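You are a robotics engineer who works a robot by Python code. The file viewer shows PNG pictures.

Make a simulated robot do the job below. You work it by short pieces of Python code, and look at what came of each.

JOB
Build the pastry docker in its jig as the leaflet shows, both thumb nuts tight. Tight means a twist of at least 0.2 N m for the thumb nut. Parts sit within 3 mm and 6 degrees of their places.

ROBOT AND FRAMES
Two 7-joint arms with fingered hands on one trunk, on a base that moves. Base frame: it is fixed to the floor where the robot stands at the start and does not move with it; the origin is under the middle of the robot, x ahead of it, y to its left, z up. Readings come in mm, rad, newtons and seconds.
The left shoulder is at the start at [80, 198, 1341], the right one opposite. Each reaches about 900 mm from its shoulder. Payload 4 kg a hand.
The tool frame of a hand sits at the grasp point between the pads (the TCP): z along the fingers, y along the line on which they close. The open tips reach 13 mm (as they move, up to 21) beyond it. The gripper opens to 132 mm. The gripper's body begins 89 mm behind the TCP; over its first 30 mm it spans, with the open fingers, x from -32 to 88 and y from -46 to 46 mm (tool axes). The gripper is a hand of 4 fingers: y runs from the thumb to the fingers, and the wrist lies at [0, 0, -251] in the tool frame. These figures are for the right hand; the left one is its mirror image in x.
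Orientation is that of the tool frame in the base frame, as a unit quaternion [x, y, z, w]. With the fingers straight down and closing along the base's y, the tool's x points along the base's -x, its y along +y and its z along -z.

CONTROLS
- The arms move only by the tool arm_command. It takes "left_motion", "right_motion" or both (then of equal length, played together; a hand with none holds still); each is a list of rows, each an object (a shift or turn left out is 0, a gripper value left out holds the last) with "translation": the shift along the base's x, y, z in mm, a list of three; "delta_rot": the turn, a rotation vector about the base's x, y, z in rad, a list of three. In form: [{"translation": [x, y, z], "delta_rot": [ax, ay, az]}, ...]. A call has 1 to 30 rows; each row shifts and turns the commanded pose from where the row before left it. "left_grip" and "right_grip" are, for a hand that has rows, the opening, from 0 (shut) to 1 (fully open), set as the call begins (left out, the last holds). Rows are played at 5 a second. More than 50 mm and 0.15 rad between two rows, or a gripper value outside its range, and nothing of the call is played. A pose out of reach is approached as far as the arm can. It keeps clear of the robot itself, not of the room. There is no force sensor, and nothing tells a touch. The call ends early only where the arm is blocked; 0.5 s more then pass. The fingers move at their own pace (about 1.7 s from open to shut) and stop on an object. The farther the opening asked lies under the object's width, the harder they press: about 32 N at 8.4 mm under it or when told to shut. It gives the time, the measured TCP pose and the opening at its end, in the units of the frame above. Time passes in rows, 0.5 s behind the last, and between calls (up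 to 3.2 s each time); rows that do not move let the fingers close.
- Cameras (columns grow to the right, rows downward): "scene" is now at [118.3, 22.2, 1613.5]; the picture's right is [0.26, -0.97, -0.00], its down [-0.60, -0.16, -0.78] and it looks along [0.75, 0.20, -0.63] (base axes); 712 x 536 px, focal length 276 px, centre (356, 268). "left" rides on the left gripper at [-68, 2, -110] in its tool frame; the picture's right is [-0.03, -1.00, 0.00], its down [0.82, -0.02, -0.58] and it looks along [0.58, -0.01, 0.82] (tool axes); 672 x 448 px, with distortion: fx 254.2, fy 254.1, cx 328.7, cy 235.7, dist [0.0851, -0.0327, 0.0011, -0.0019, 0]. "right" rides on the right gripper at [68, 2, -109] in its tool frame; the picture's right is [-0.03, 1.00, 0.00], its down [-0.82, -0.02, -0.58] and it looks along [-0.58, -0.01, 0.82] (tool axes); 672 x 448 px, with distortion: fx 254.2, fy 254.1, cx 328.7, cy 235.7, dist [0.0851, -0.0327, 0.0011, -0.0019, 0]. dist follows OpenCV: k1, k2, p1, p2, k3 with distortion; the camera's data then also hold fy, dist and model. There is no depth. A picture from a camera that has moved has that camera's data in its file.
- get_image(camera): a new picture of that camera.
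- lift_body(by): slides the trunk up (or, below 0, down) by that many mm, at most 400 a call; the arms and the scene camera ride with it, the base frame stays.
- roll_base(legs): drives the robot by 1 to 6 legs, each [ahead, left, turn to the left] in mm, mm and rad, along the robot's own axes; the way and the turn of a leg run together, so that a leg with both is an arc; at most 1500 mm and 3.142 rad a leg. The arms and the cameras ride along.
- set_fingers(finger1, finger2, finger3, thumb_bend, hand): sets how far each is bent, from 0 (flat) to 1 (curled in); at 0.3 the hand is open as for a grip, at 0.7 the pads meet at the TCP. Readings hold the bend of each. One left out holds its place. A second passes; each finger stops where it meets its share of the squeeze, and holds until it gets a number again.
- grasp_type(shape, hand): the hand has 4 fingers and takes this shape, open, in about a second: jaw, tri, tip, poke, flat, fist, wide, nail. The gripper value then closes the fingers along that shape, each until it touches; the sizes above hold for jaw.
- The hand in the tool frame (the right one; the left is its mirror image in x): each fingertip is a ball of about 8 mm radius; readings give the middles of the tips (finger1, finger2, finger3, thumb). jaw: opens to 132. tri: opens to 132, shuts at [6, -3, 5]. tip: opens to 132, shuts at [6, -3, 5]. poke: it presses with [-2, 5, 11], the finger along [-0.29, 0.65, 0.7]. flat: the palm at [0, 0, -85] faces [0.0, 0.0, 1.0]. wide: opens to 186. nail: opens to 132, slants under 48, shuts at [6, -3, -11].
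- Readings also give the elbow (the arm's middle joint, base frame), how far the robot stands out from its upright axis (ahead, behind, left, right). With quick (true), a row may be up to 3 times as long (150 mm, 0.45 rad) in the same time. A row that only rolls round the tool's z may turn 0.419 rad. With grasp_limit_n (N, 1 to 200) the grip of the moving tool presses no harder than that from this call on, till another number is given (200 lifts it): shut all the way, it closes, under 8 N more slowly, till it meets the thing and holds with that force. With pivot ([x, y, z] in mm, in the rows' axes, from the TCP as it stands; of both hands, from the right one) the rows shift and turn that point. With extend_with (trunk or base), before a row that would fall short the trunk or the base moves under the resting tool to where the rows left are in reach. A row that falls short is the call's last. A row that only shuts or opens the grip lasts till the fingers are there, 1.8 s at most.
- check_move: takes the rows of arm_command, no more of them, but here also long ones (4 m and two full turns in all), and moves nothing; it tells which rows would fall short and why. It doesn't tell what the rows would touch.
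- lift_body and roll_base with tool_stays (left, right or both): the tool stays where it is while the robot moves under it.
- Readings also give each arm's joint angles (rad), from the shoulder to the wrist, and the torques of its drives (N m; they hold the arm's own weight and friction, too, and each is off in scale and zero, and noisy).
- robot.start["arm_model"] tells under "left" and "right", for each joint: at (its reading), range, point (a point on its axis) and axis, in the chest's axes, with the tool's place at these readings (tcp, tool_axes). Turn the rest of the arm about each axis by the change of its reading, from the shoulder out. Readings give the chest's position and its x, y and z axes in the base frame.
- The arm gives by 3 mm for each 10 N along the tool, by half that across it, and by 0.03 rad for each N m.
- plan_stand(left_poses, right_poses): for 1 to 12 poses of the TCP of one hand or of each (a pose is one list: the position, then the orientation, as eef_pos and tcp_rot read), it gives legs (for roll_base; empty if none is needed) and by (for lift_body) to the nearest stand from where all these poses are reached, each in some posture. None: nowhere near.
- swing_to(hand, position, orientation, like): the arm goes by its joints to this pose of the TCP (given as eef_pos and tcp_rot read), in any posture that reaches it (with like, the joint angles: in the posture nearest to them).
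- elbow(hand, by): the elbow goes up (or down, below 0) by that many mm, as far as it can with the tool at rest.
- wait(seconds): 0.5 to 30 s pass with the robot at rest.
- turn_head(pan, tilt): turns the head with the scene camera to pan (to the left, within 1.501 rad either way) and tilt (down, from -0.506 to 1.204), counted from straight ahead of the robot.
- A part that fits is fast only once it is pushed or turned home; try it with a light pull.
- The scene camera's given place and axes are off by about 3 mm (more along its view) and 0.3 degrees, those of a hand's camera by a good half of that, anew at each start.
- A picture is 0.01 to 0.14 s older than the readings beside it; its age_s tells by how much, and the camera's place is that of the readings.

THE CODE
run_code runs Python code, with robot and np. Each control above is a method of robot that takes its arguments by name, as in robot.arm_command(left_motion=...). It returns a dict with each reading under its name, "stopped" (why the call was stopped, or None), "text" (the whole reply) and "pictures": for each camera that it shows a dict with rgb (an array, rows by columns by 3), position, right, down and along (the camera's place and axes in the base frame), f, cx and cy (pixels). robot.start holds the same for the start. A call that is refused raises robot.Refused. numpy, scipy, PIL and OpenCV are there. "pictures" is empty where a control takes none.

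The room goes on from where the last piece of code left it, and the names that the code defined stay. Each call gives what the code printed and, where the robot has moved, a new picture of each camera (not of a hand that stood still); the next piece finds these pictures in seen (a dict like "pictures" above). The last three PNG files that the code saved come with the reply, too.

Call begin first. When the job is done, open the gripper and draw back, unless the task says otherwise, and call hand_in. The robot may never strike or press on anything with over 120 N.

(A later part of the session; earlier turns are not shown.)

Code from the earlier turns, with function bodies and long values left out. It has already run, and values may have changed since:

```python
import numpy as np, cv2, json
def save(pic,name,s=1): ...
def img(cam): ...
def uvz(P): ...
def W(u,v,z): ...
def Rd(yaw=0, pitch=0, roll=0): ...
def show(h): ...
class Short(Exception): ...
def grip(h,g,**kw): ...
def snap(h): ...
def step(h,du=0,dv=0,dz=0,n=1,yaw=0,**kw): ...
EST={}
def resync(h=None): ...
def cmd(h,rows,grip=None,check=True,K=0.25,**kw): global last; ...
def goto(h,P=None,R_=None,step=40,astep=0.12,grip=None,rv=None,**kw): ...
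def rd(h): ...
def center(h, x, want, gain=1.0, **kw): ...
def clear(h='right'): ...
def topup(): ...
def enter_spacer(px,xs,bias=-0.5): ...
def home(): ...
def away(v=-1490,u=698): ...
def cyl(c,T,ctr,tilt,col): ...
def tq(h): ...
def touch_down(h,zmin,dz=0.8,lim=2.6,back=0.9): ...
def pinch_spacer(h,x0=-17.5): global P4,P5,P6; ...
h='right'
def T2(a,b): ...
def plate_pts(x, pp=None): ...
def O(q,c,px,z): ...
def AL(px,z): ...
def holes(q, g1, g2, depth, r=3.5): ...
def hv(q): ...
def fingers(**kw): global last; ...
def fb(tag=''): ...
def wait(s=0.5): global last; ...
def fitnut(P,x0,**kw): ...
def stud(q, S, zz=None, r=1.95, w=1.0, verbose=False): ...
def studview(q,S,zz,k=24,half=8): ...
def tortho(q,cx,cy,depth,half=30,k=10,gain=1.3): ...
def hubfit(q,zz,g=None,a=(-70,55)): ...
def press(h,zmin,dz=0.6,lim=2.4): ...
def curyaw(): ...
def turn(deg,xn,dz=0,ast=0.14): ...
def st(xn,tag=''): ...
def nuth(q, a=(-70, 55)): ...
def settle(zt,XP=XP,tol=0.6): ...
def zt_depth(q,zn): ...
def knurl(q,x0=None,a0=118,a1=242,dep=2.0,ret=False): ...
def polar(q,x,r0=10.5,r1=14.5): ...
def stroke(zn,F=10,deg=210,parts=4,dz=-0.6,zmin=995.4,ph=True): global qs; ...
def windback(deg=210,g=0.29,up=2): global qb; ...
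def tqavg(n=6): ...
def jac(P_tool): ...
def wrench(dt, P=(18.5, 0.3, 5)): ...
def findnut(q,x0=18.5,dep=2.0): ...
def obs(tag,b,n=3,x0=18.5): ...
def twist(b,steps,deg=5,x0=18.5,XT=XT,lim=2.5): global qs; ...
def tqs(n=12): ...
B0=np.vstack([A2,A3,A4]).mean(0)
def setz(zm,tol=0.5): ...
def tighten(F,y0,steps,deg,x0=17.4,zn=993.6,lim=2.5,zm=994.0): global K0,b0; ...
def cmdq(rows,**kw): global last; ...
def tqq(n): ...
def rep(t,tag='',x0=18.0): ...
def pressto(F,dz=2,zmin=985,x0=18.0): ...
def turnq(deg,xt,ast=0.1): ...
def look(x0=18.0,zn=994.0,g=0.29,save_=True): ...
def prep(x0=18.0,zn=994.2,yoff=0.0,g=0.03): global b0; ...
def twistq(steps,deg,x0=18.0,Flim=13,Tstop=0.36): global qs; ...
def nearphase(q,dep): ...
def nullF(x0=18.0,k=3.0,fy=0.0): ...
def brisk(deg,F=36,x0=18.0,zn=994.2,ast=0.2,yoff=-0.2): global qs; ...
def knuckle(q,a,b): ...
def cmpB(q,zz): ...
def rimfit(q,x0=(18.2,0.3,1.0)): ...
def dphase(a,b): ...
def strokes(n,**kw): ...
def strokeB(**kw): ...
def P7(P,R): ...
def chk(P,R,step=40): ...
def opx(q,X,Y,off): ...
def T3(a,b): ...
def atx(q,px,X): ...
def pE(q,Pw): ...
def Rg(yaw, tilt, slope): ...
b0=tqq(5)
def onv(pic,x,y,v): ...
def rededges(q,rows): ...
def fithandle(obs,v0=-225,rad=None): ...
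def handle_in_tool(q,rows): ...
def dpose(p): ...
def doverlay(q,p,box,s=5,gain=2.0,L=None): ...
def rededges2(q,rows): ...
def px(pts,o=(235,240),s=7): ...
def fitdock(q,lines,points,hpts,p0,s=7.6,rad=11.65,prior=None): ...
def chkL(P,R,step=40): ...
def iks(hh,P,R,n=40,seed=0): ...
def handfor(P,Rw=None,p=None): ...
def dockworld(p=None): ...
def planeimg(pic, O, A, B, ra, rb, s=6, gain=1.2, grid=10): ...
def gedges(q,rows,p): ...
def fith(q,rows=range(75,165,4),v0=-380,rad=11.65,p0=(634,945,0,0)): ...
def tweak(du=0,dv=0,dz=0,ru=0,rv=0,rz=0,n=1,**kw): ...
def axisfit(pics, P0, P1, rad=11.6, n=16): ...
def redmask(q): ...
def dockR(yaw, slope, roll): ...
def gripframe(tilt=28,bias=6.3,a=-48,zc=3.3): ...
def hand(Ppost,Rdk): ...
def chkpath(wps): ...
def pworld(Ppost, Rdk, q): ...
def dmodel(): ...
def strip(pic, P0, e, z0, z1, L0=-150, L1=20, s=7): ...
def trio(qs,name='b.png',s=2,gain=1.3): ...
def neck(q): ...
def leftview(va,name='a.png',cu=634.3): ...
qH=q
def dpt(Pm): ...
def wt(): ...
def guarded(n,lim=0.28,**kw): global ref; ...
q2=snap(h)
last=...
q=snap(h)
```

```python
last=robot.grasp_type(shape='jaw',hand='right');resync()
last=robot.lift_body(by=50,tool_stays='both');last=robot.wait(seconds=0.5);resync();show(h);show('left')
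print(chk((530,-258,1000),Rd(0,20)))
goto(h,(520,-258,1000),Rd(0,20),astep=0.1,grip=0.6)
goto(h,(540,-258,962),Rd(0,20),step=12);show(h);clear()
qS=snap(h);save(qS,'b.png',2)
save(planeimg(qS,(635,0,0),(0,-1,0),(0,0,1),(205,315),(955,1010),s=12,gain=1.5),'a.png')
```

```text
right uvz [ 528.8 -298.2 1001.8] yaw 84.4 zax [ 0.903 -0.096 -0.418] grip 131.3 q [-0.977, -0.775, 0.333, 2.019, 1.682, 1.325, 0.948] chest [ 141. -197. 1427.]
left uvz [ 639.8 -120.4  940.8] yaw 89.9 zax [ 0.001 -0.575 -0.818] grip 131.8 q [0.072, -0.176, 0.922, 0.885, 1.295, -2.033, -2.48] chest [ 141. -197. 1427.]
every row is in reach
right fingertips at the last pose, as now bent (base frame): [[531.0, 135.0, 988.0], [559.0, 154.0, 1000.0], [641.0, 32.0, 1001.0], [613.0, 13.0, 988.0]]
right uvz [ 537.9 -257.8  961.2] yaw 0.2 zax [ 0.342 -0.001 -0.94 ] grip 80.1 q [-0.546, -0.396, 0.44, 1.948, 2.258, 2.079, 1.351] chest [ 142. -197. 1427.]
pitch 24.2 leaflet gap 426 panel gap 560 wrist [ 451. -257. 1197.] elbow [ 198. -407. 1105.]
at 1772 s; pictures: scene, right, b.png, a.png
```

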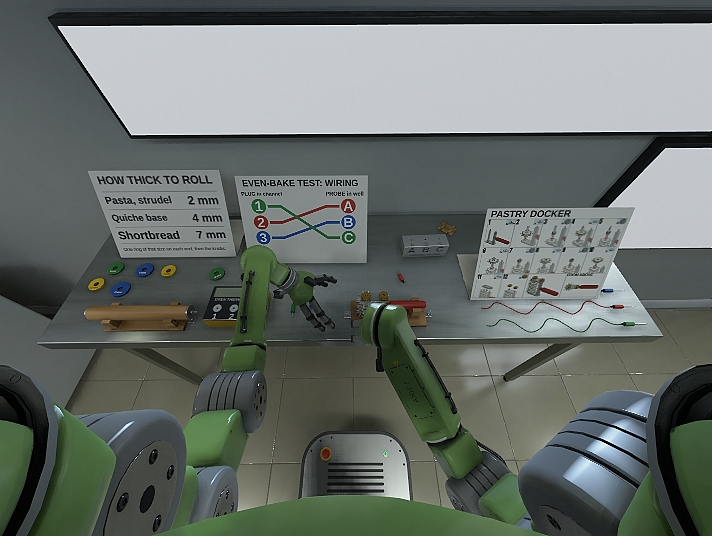

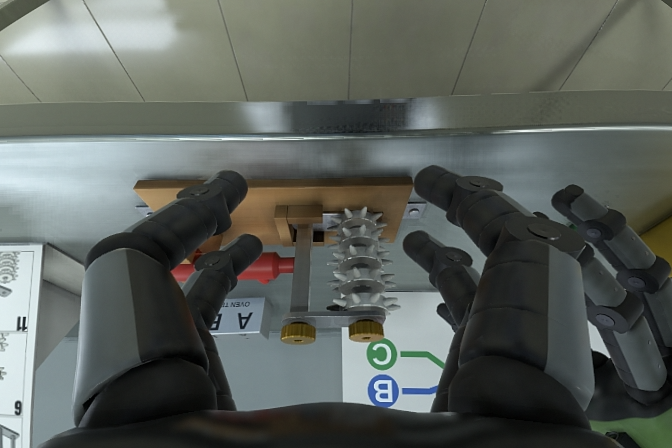

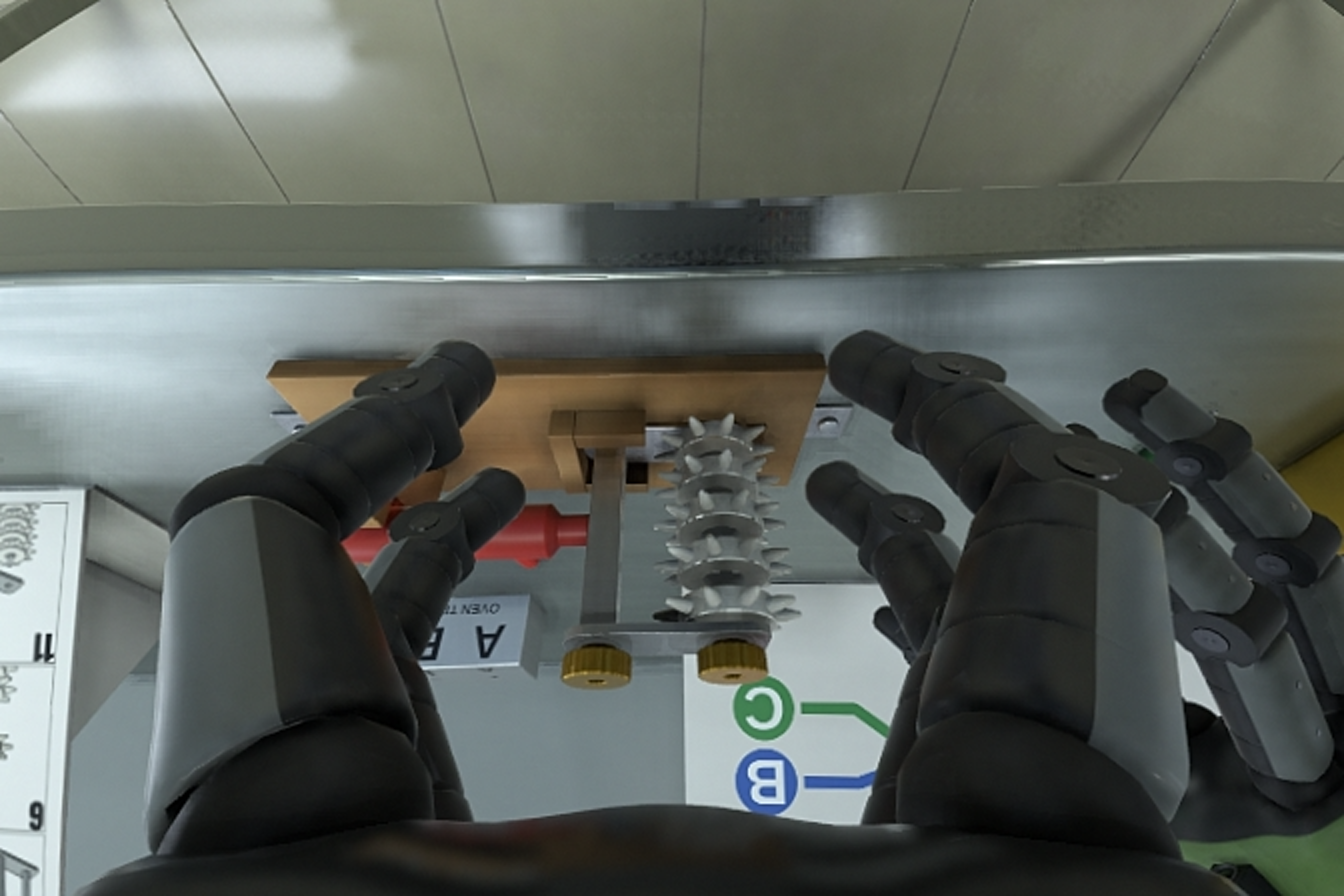

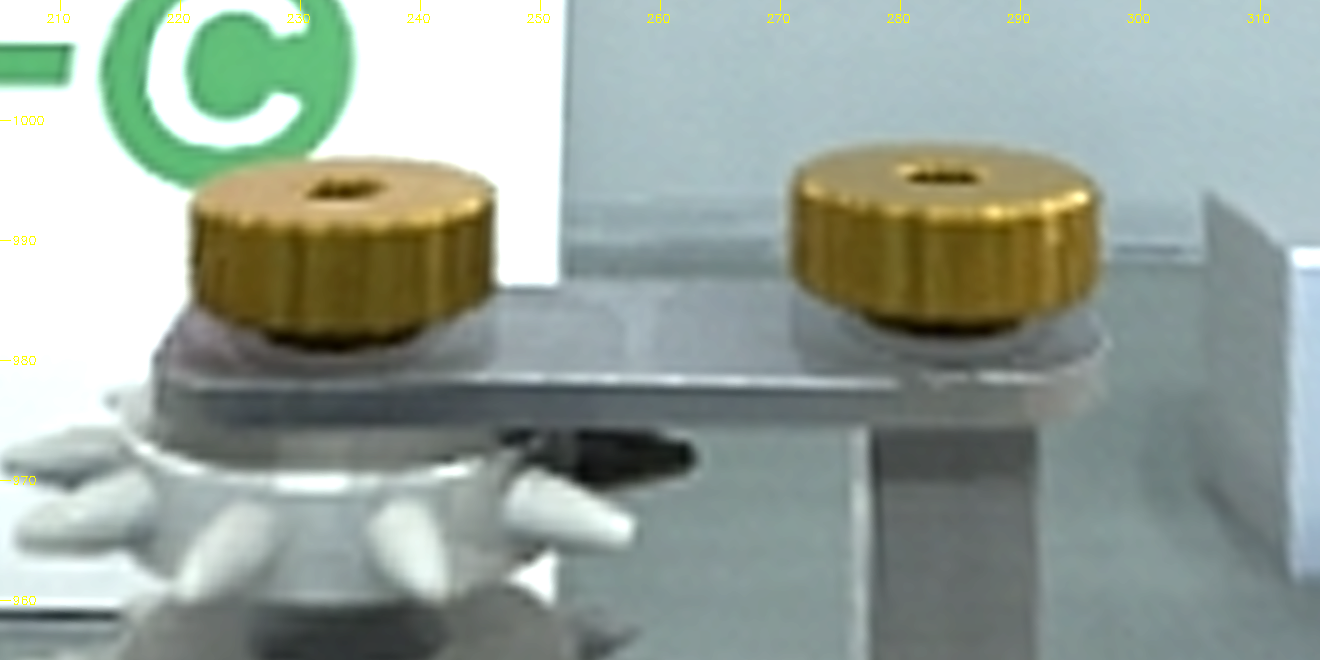

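```python
def tcpfor(S,yaw,z,x0=18.0): return (S[0]+x0*np.cos(np.radians(yaw)),S[1]+x0*np.sin(np.radians(yaw)),z)
SB=(635.1,-283.2);SA=(634.8,-233.2)
goto(h,(545,-265,1040),Rd(0,20),step=20,grip=0.3)
print(chk(tcpfor(SB,25,1030),Rd(25)))
goto(h,tcpfor(SB,25,1030),Rd(25),step=20,astep=0.08);show(h);clear()
pv=EST[h][1].apply([18,0,0])
print(robot.check_move(right_motion=[{'translation':[0,0,-30]}]+[{'delta_rot':[0,0,float(np.radians(-10))]}]*17,pivot=[float(a) for a in pv])['text'])
RG=Rd(90,0,-52)
for P in [(636,-140,945),(636,-222,945)]: print(chkL(P,RG))
q=snap(h);save(q,'b.png',2)
```

```text
every row is in reach
right fingertips at the last pose, as now bent (base frame): [[663.0, 134.0, 1026.0], [681.0, 165.0, 1026.0], [723.0, 140.0, 1026.0], [706.0, 108.0, 1025.0]]
right uvz [ 651.8 -275.8 1029.4] yaw 24.9 zax [-0.    -0.002 -1.   ] grip 39.1 q [-0.281, 0.01, 0.901, 1.098, 2.0, 2.688, 0.264] chest [ 142. -196. 1428.]
pitch 25.1 leaflet gap 305 panel gap 359 wrist [ 651. -275. 1281.] elbow [ 369. -353. 1185.]
every row is in reach
right fingertips at the last pose, as now bent (base frame): [[709.0, 112.0, 995.0], [697.0, 78.0, 995.0], [646.0, 97.0, 995.0], [658.0, 131.0, 995.0]]
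(3, 'every row is in reach\nleft fingertips at the last pose, as now bent (base frame): [[539.0, 205.0, 926.0], [552.0, 186.0, 955.0], [674.0, 269.0, 955.0], [662.0, 287.0, 926.0]]')
(3, 'every row is in reach\nleft fingertips at the last pose, as now bent (base frame): [[585.0, 137.0, 926.0], [597.0, 118.0, 955.0], [720.0, 201.0, 955.0], [708.0, 219.0, 926.0]]')
at 1775 s; pictures: scene, right, b.png
```

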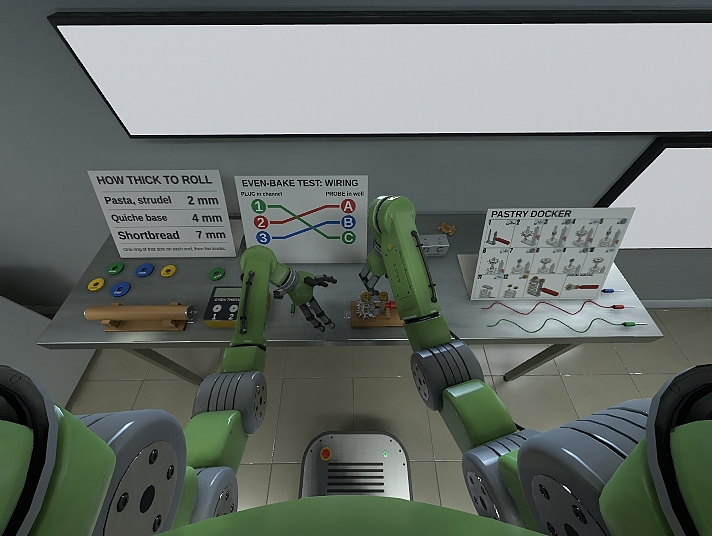

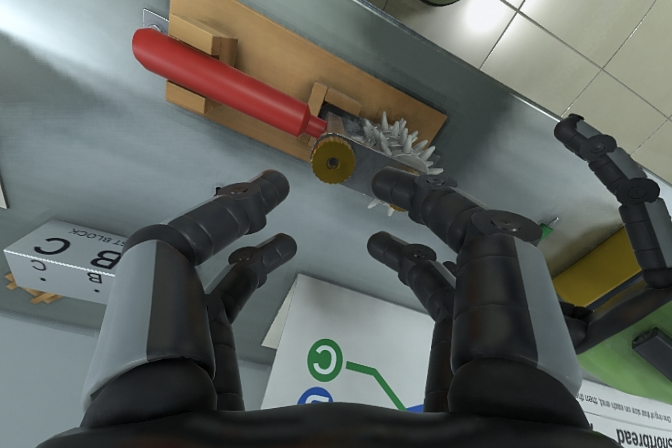

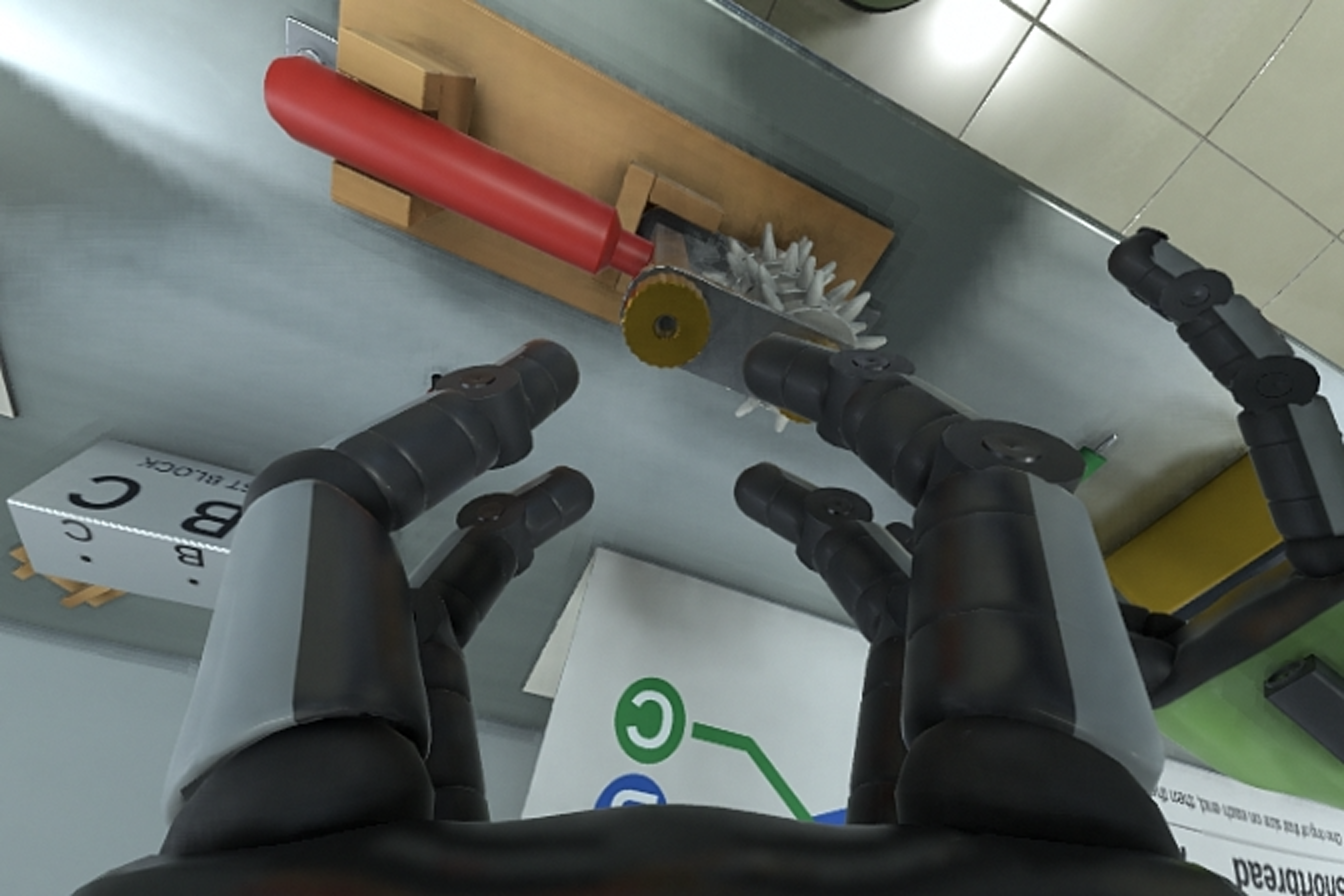

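```python
resync('left')
goto('left',(636,-160,948),RG,step=12,astep=0.06);show('left')
qL=snap('left')
o1=planeimg(qL,(0,-233,0),(1,0,0),(0,0,1),(545,725),(870,1010),s=4)
goto('left',(636,-222,946),RG,step=10);show('left')
qL=snap('left');save(qL,'b.png',2)
o2=planeimg(qL,(0,-233,0),(1,0,0),(0,0,1),(545,725),(870,1010),s=4)
save(np.hstack([o1,o2]),'a.png');print(last['left_fingertips'])
```

```text
left uvz [ 635.6 -159.5  945.9] yaw 90.3 zax [-0.002 -0.785 -0.62 ] grip 131.8 q [0.105, -0.147, 0.843, 0.82, 1.545, -1.969, -2.595] chest [ 142. -196. 1428.]
left uvz [ 634.  -221.9  946.6] yaw 90.3 zax [-0.002 -0.785 -0.62 ] grip 131.8 q [-0.049, -0.147, 0.819, 0.853, 1.471, -1.808, -2.571] chest [ 142. -197. 1428.]
[[-18.7, 74.0, 4.7], [18.0, 74.0, 5.4], [18.1, -74.2, 5.4], [-18.2, -74.5, 4.6]]
at 1778 s; pictures: scene, left, b.png, a.png
```

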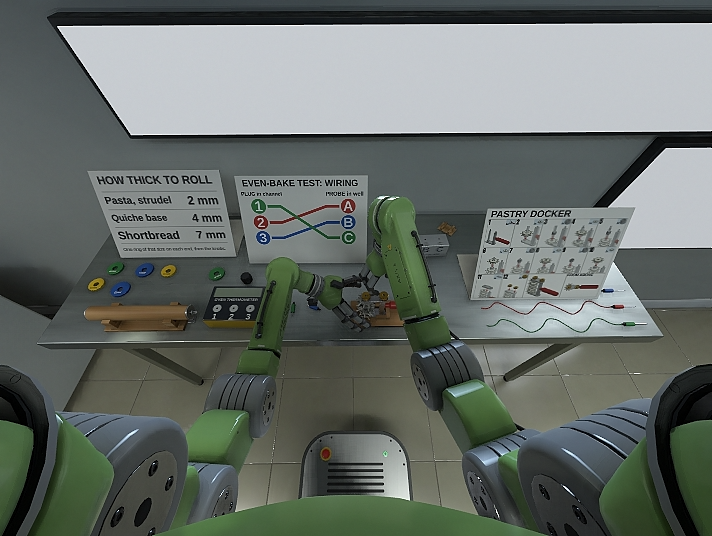

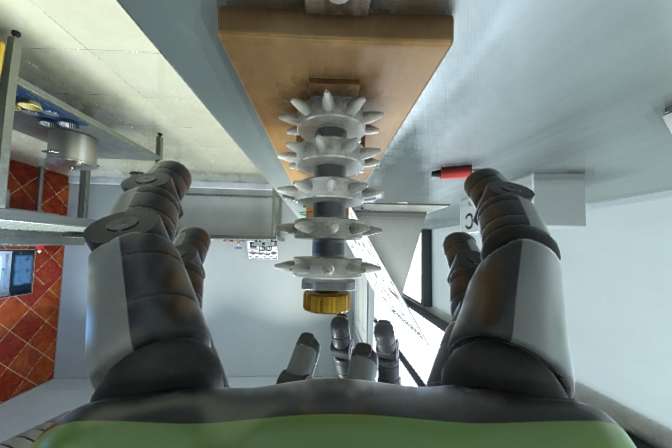

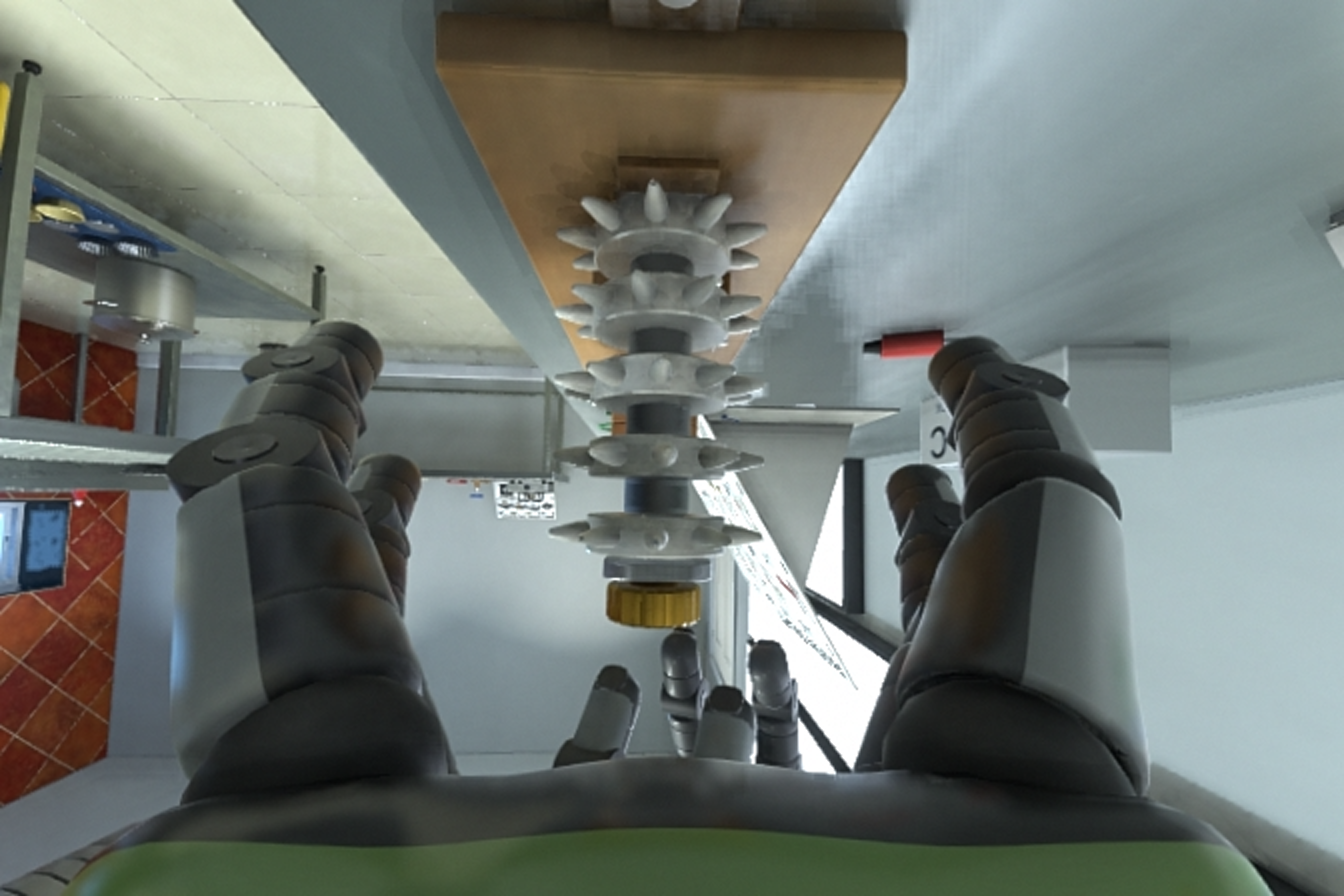

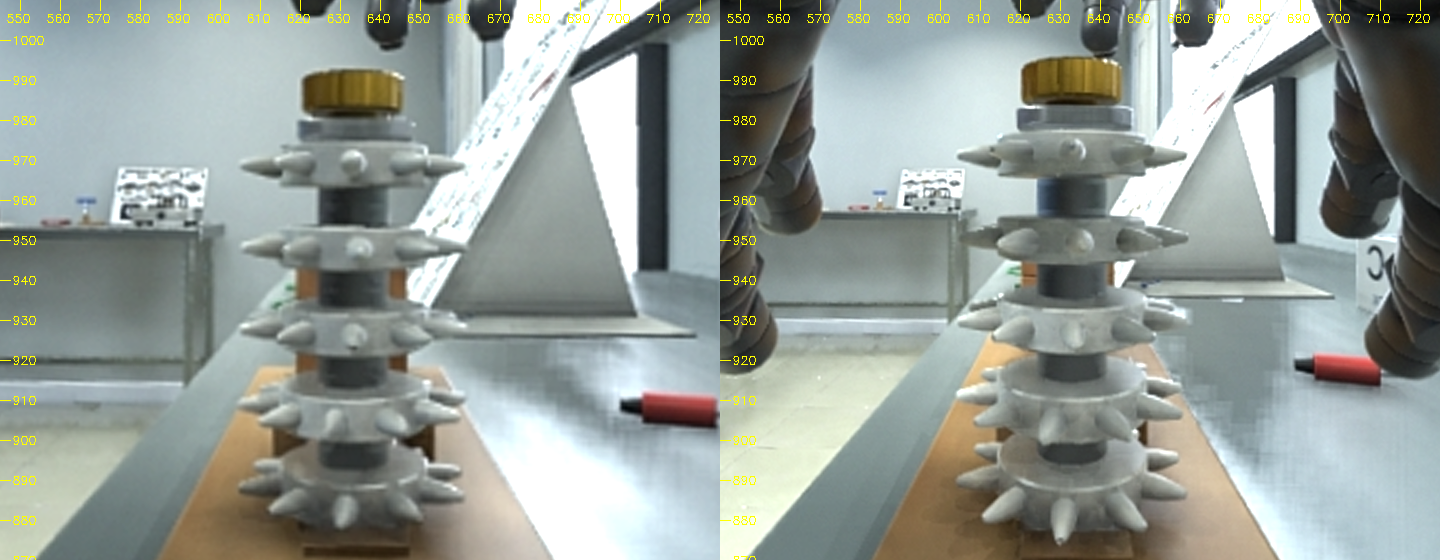

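```python
for g in (0.75,0.6,0.51):
    grip('left',g,grasp_limit_n=5,K=0);last=robot.wait(seconds=0.5);print(last['left_fingertips'])
qL=snap('left');save(planeimg(qL,(0,-233,0),(1,0,0),(0,0,1),(565,705),(870,1030),s=5),'c.png')
resync(h)
goto(h,tcpfor(SB,25,1015),Rd(25),step=8);grip(h,0.29,K=0)
def nutview(zn,x0=18.0,name='a.png',q=None):
    q=q or snap(h);dep=q['tcp'][2]-zn;im=tortho(q,x0,0,dep,half=20,k=20,gain=1.9).copy()
    cv2.circle(im,(400,400),250,(0,255,255),1);cv2.circle(im,(400,400),60,(0,255,255),1)
    save(im,name);return q,dep
q,dep=nutview(995.5);x=findnut(q,18.0,dep);print(x,dep,uvz(q['tcp']+q['rot'].apply([x[0],x[1],dep])))
```

```text
[[-17.7, 57.1, 4.3], [18.2, 57.5, 4.8], [18.6, -58.3, 5.0], [-17.9, -57.0, 5.3]]
[[-17.7, 47.7, 5.5], [18.5, 47.4, 4.7], [18.3, -46.6, 5.1], [-18.1, -47.1, 5.6]]
[[-18.1, 41.2, 5.1], [18.1, 41.0, 4.3], [18.6, -40.5, 4.5], [-17.4, -40.8, 5.0]]
[18.416 -1.65  20.2   -0.    -0.   ] 20.200000000000045 [ 635.415 -282.169  995.407]
at 1785 s; pictures: scene, right, left, c.png, a.png
```

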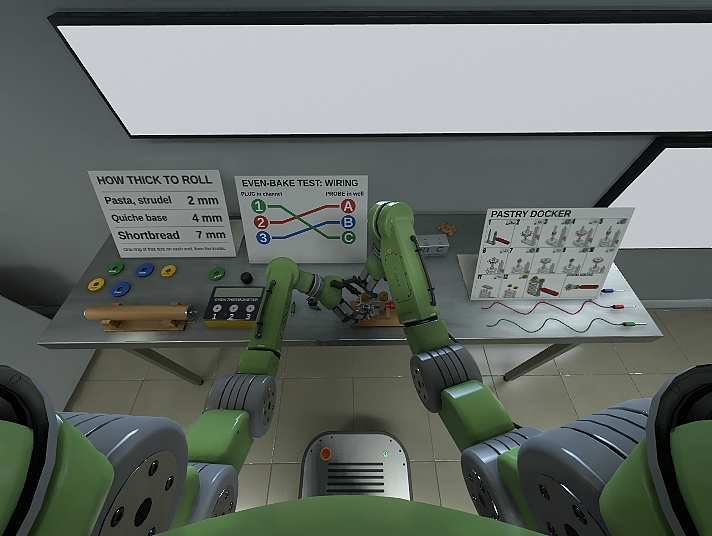

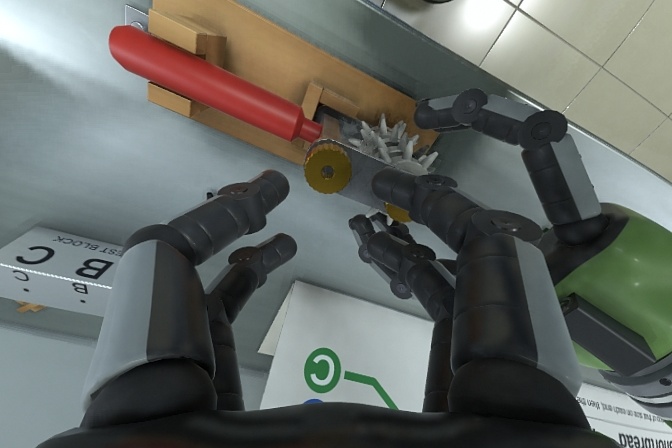

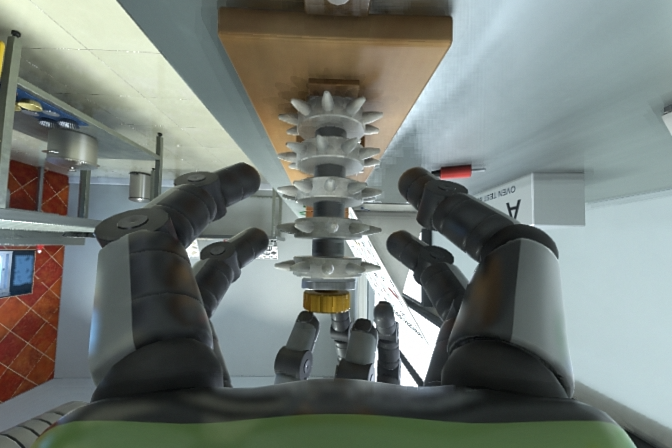

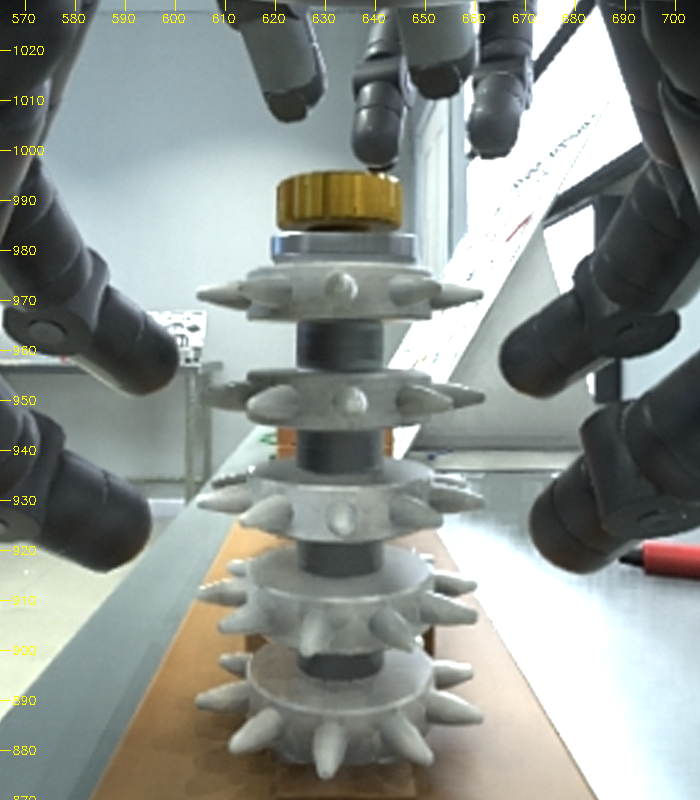

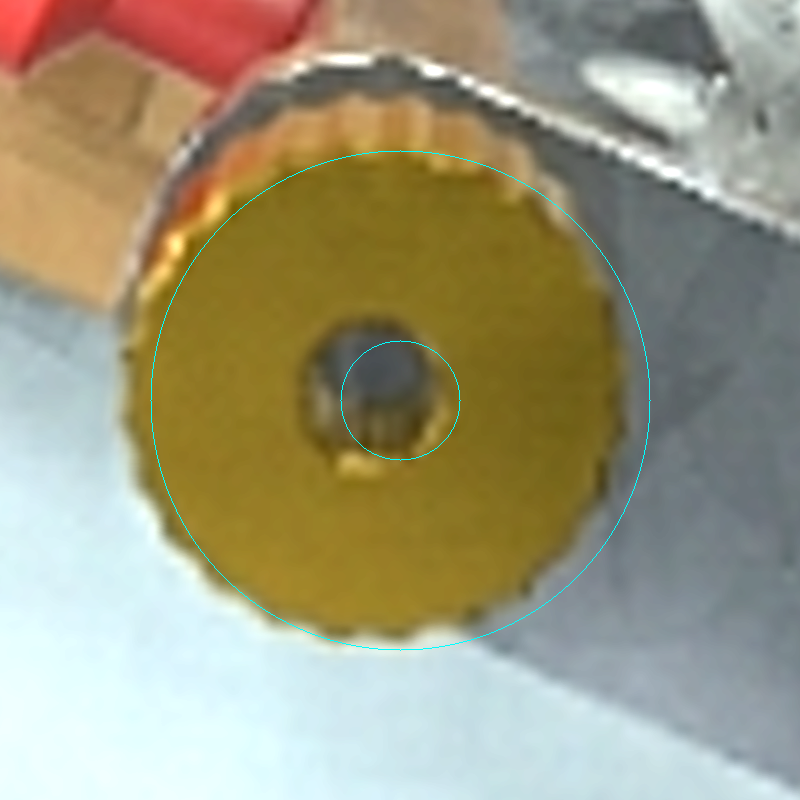

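```python
def centreon(S,zn,x0=18.3,yoff=-0.2,tol=2.8):
    for i in range(4):
        q=snap(h);dep=q['tcp'][2]-zn;x=findnut(q,x0,dep);Pw=uvz(q['tcp']+q['rot'].apply([x[0],x[1],dep]))
        if np.hypot(Pw[0]-S[0],Pw[1]-S[1])>tol: nutview(zn,q=q);raise Short('fit far from the stud %s'%Pw.round(1))
        if np.hypot(x[0]-x0,x[1]-yoff)<0.45: break
        center(h,x,(x0,yoff),K=0,gain=0.85);step(h,n=1,K=0)
    print('centred',x[:2].round(2),'world',Pw.round(1),'z',q['tcp'][2]);return q,x
def crop_nut(q,zn,x0=18.0,half=16,k=12):
    dep=q['tcp'][2]-zn;im=tortho(q,x0,0,dep,half=half,k=k,gain=1.9).copy();c=half*k
    cv2.circle(im,(c,c),int(12.5*k),(0,255,255),1);return im
def runstroke(S,zn,deg,F=17,seg=3):
    global b0
    XT=np.array([18.0,0]);q0,x=centreon(S,zn);ims=[crop_nut(q0,zn)]
    grip(h,0.035,grasp_limit_n=200,K=0);b0=tqq(4);b0[6]=B0[6];z0=EST[h][0][2]
    cmdq([{'translation':[0,0,-2]}]*3);w=pressto(F-2.5,dz=2.5,zmin=993);ims.append(crop_nut(snap(h),zn));done=0
    for i in range(seg):
        if np.hypot(w[0],w[1])>7: print('side force');break
        turnq(-deg/seg,XT,ast=0.12);w=rep(tqq(2));done+=deg/seg;ims.append(crop_nut(snap(h),zn))
    d=z0-EST[h][0][2];cmdq([{'translation':[0,0,d/4]}]*4);q1,x=look(18.0,zn);ims.append(crop_nut(q1,zn))
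    while len(ims)<6: ims.append(0*ims[0])
    save(np.vstack([np.hstack(ims[:3]),np.hstack(ims[3:6])]),'a.png');return done
look(18.0,995.5)
done=runstroke(SB,995.5,155);show(h)
```

```text
nut [18.5 -1.4 20.2 -0.  -0. ] knurl (0.19, -6.8) yaw 24.9 world phase 13.3
centred [18.49 -0.58] world [ 635.3 -283.   995.4] z 1014.5
 yaw 25.0 aim 1006.6 axis [ 635.  -282.7 1008.2] F [-1.9  1.2  5.6] twist -0.08 tips [[18.2, 9.6, 4.8], [18.1, -10.3, 4.9]]
 yaw 25.0 aim 1004.1 axis [ 635.2 -282.8 1008.2] F [-4.6  1.3 10.1] twist 0.02 tips [[18.2, 9.6, 4.8], [18.1, -10.3, 4.9]]
 yaw 25.0 aim 1001.6 axis [ 635.9 -283.  1007.9] F [-2.7  1.7 14. ] twist -0.03 tips [[18.2, 9.6, 4.8], [18.1, -10.3, 4.9]]
 yaw 25.0 aim 999.1 axis [ 635.9 -282.7 1008. ] F [-6.9  2.4 20.9] twist 0.06 tips [[18.2, 9.6, 4.8], [18.1, -10.3, 4.9]]
side force
nut [18.1 -1.3 19.5 -0.   0. ] knurl (0.13, -7.2) yaw 24.9 world phase 12.9
right uvz [ 650.5 -275.1 1015. ] yaw 24.9 zax [-0.006  0.002 -1.   ] grip 38.7 q [-0.283, 0.03, 0.827, 1.133, 2.047, 2.639, 0.311] chest [ 142. -198. 1428.]
at 1794 s; pictures: scene, a.png
```

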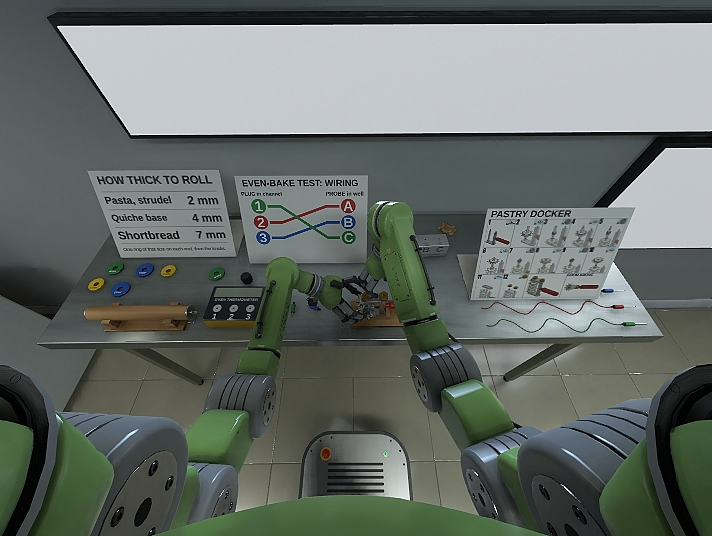

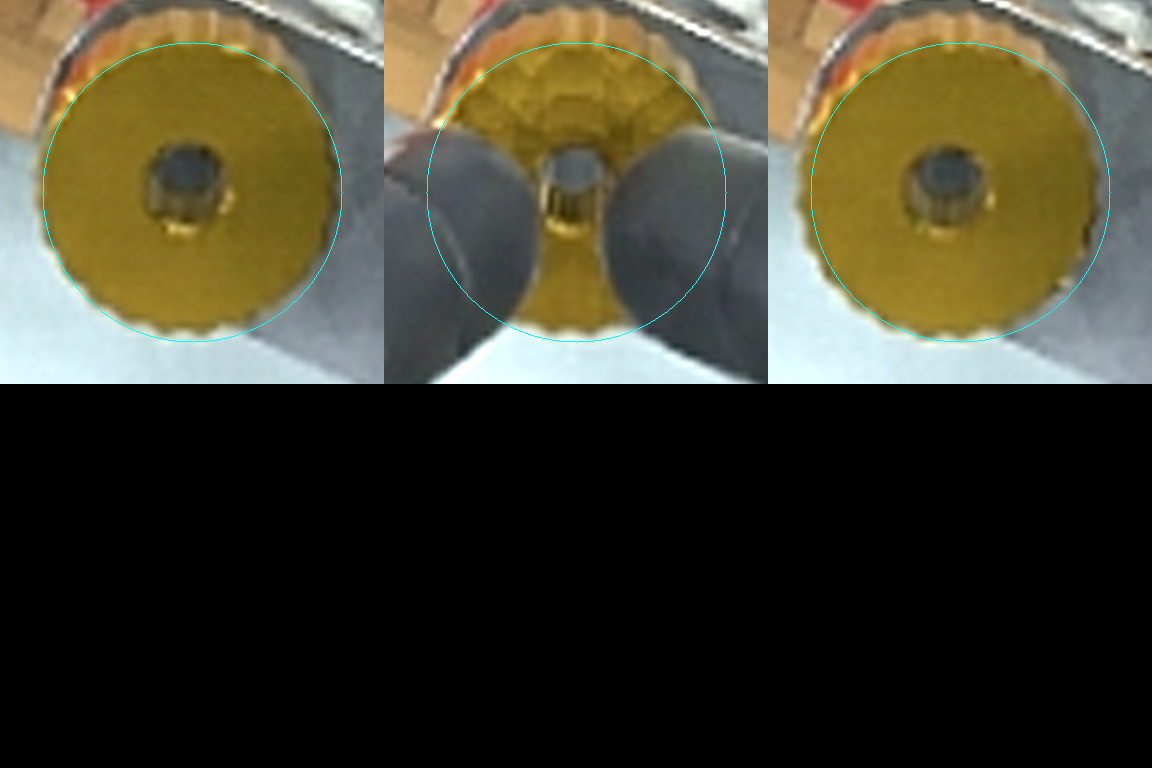

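```python
def lean():
    im=img('left')['rgb'].astype(float)[225:275,285:375]   # top wheels' spacer, dark between bright wheels
    r=im[15:30].mean((0,2))
    g=img('left')['rgb'].astype(float)[292:310,290:365];m=np.clip(((g[...,0]+g[...,1]-2*g[...,2])/(g.sum(2)+20)-0.25)/0.2,0,1)
    return round(float((m*np.arange(290,365)).sum()/m.sum())*0.54,1)
def lean():
    g=img('left')['rgb'].astype(float)[294:308,290:365];m=np.clip(((g[...,0]+g[...,1]-2*g[...,2])/(g.sum(2)+20)-0.25)/0.2,0,1)
    return float((m*np.arange(290,365)).sum()/m.sum())*0.54
L0=lean();print(L0,lean())
def runstroke(S,zn,deg,aim=1001.5,seg=3):
    global b0
    XT=np.array([18.0,0]);q0,x=centreon(S,zn);ims=[crop_nut(q0,zn)]
    grip(h,0.035,grasp_limit_n=200,K=0);b0=tqq(3);b0[6]=B0[6];z0=EST[h][0][2]
    d=aim+zn-995.5-q0['tcp'][2];cmdq([{'translation':[0,0,d/6]}]*6);rep(tqq(2));ims.append(crop_nut(snap(h),zn));done=0
    for i in range(seg):
        l=lean()-L0;print('  lean %.1f'%l)
        if abs(l)>4: print('leans');break
        turnq(-deg/seg,XT,ast=0.12);w=rep(tqq(2));done+=deg/seg;ims.append(crop_nut(snap(h),zn))
    print('  lean %.1f'%(lean()-L0))
    d=z0-EST[h][0][2];cmdq([{'translation':[0,0,d/6]}]*6);q1,x=look(18.0,zn);ims.append(crop_nut(q1,zn));print('  lean %.1f'%(lean()-L0))
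    while len(ims)<6: ims.append(0*ims[0])
    save(np.vstack([np.hstack(ims[:3]),np.hstack(ims[3:6])]),'a.png');return done
done=runstroke(SB,995.5,155);show(h)
```

```text
175.89883154792113 175.90524549395136
centred [17.97 -0.15] world [ 635.5 -282.7  995.6] z 1015.0
 yaw 25.0 aim 1001.6 axis [ 635.7 -283.6 1008.4] F [-3.5  2.  14.5] twist -0.03 tips [[17.8, 10.9, 4.3], [18.7, -9.9, 6.1]]
  lean 2.1
 yaw -26.7 aim 1001.6 axis [ 636.2 -281.9 1007.3] F [-0.2  1.9 12.3] twist 0.03 tips [[18.5, 8.3, 5.7], [19.1, -11.2, 6.2]]
  lean 2.1
 yaw -78.3 aim 1001.6 axis [ 635.9 -282.5 1008.9] F [ 1.4  0.1 11.2] twist -0.04 tips [[17.9, 10.8, 5.8], [17.8, -10.0, 5.5]]
  lean 5.1
leans
  lean 5.1
nut [19.5 -0.5 19.7 -0.  -0. ] knurl (0.1, -4.3) yaw -78.4 world phase 14.1
  lean 0.2
right uvz [ 638.1 -302.3 1015.2] yaw -78.4 zax [-0.004  0.002 -1.   ] grip 37.7 q [-0.232, -0.04, 0.833, 1.211, 2.019, 2.669, 2.039] chest [ 141. -197. 1432.]
at 1809 s; pictures: scene, right, a.png
```

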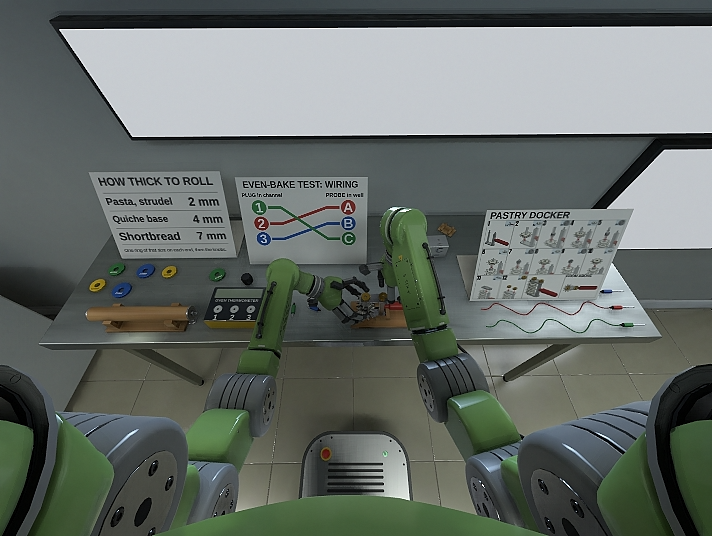

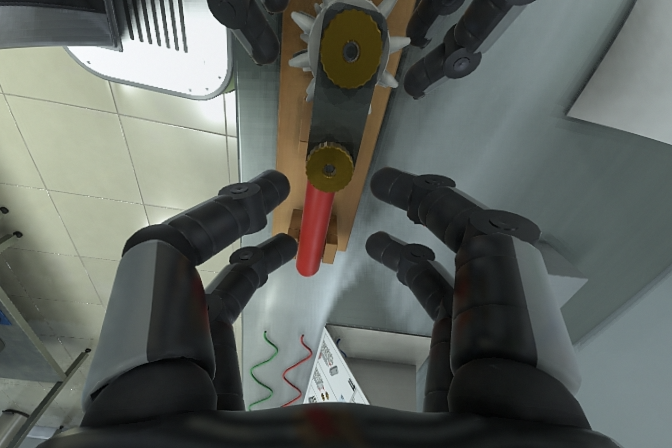

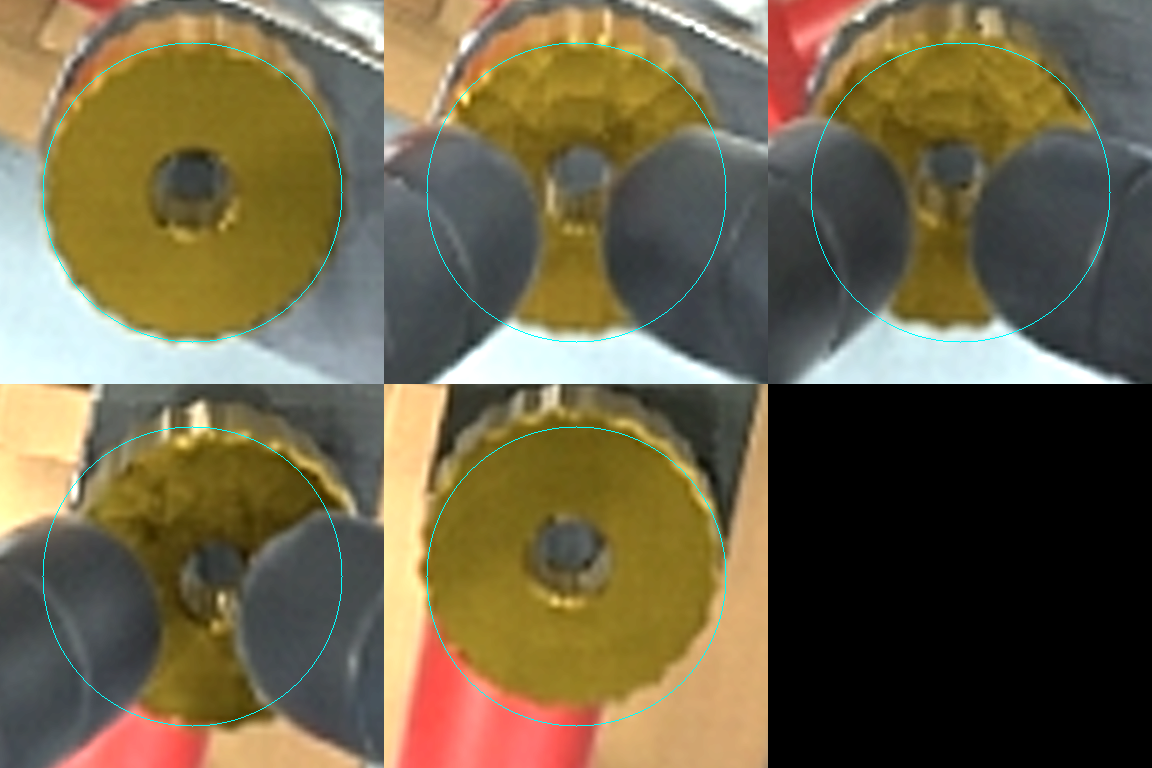

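```python
def runstroke(S,zn,deg,aim=1001.5,seg=3):
    global b0
    XT=np.array([18.0,0]);q0,x=centreon(S,zn);ims=[crop_nut(q0,zn)];print('  knurl',knurl(q0,x))
    grip(h,0.03,grasp_limit_n=200,K=0);b0=tqq(3);b0[6]=B0[6];z0=EST[h][0][2]
    d=aim+zn-995.5-q0['tcp'][2];cmdq([{'translation':[0,0,d/6]}]*6);rep(tqq(2));ims.append(crop_nut(snap(h),zn));done=0;sh=0
    for i in range(seg):
        l=lean()-L0;print('  lean %.1f'%l)
        if abs(l)>6: print('leans');break
        c=-0.6*(l-np.clip(l,-1.5,1.5));sh+=c
        n=int(np.ceil(np.radians(deg/seg)/0.12));pv=EST[h][1].apply([18,0,0])
        cmdq([{'translation':W(c/n,0,0).tolist(),'delta_rot':[0,0,float(-np.radians(deg/seg)/n)]}]*n,pivot=[float(a) for a in pv])
        w=rep(tqq(2));done+=deg/seg;ims.append(crop_nut(snap(h),zn))
    print('  lean %.1f'%(lean()-L0))
    d=z0-EST[h][0][2];cmdq([{'translation':[0,0,d/6]}]*6);cmdq([{'translation':W(-sh,0,0).tolist()}]);q1,x=look(18.0,zn);ims.append(crop_nut(q1,zn));print('  lean %.1f'%(lean()-L0))
    while len(ims)<6: ims.append(0*ims[0])
    save(np.vstack([np.hstack(ims[:3]),np.hstack(ims[3:6])]),'a.png');return done
def holeview(zn):
    q=snap(h);dep=q['tcp'][2]-zn;x=findnut(q,18.0,dep);return tortho(q,x[0],x[1],dep,6,25,2.5)
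hv0=holeview(995.3)
turnq(15-curyaw(),np.array([18.0,0]),ast=0.14);look(18.0,995.3)
done=runstroke(SB,995.3,112.5);show(h)
hv1=holeview(995.0);save(np.hstack([hv0,hv1]),'b.png',2)
```

```text
nut [18.2  0.5 20.1 -0.   0. ] knurl (0.16, -1.8) yaw 15.1 world phase 13.1
centred [18.83 -0.04] world [ 635.8 -281.8  995.3] z 1014.6
  knurl (24, 0.16, -1.5)
 yaw 15.0 aim 1001.8 axis [ 636.5 -282.7 1008.9] F [-1.  -0.9  8.5] twist -0.03 tips [[18.0, 7.9, 4.0], [17.9, -9.8, 5.3]]
  lean 2.1
 yaw -22.5 aim 1001.8 axis [ 636.8 -283.6 1008.1] F [-1.4  3.8 12. ] twist 0.06 tips [[17.6, 9.2, 5.2], [18.3, -10.1, 4.6]]
  lean 2.5
 yaw -60.0 aim 1001.8 axis [ 635.9 -282.7 1008.4] F [ 0.3  0.3 11.6] twist -0.06 tips [[17.9, 10.4, 5.1], [19.0, -8.8, 5.0]]
  lean 5.5
 yaw -97.5 aim 1001.8 axis [ 632.7 -280.3 1007.7] F [-2.6 -0.3 11.6] twist 0.11 tips [[17.9, 10.3, 4.6], [19.0, -8.8, 5.0]]
  lean 1.6
nut [19.5 -0.2 18.8  0.  -0. ] knurl (0.2, 7.3) yaw -97.5 world phase 14.8
  lean 0.9
right uvz [ 632.7 -300.7 1014.1] yaw -97.5 zax [ 0.002  0.001 -1.   ] grip 39.9 q [-0.234, -0.042, 0.782, 1.283, 1.977, 2.717, 2.33] chest [ 142. -198. 1433.]
at 1831 s; pictures: scene, right, a.png, b.png
```

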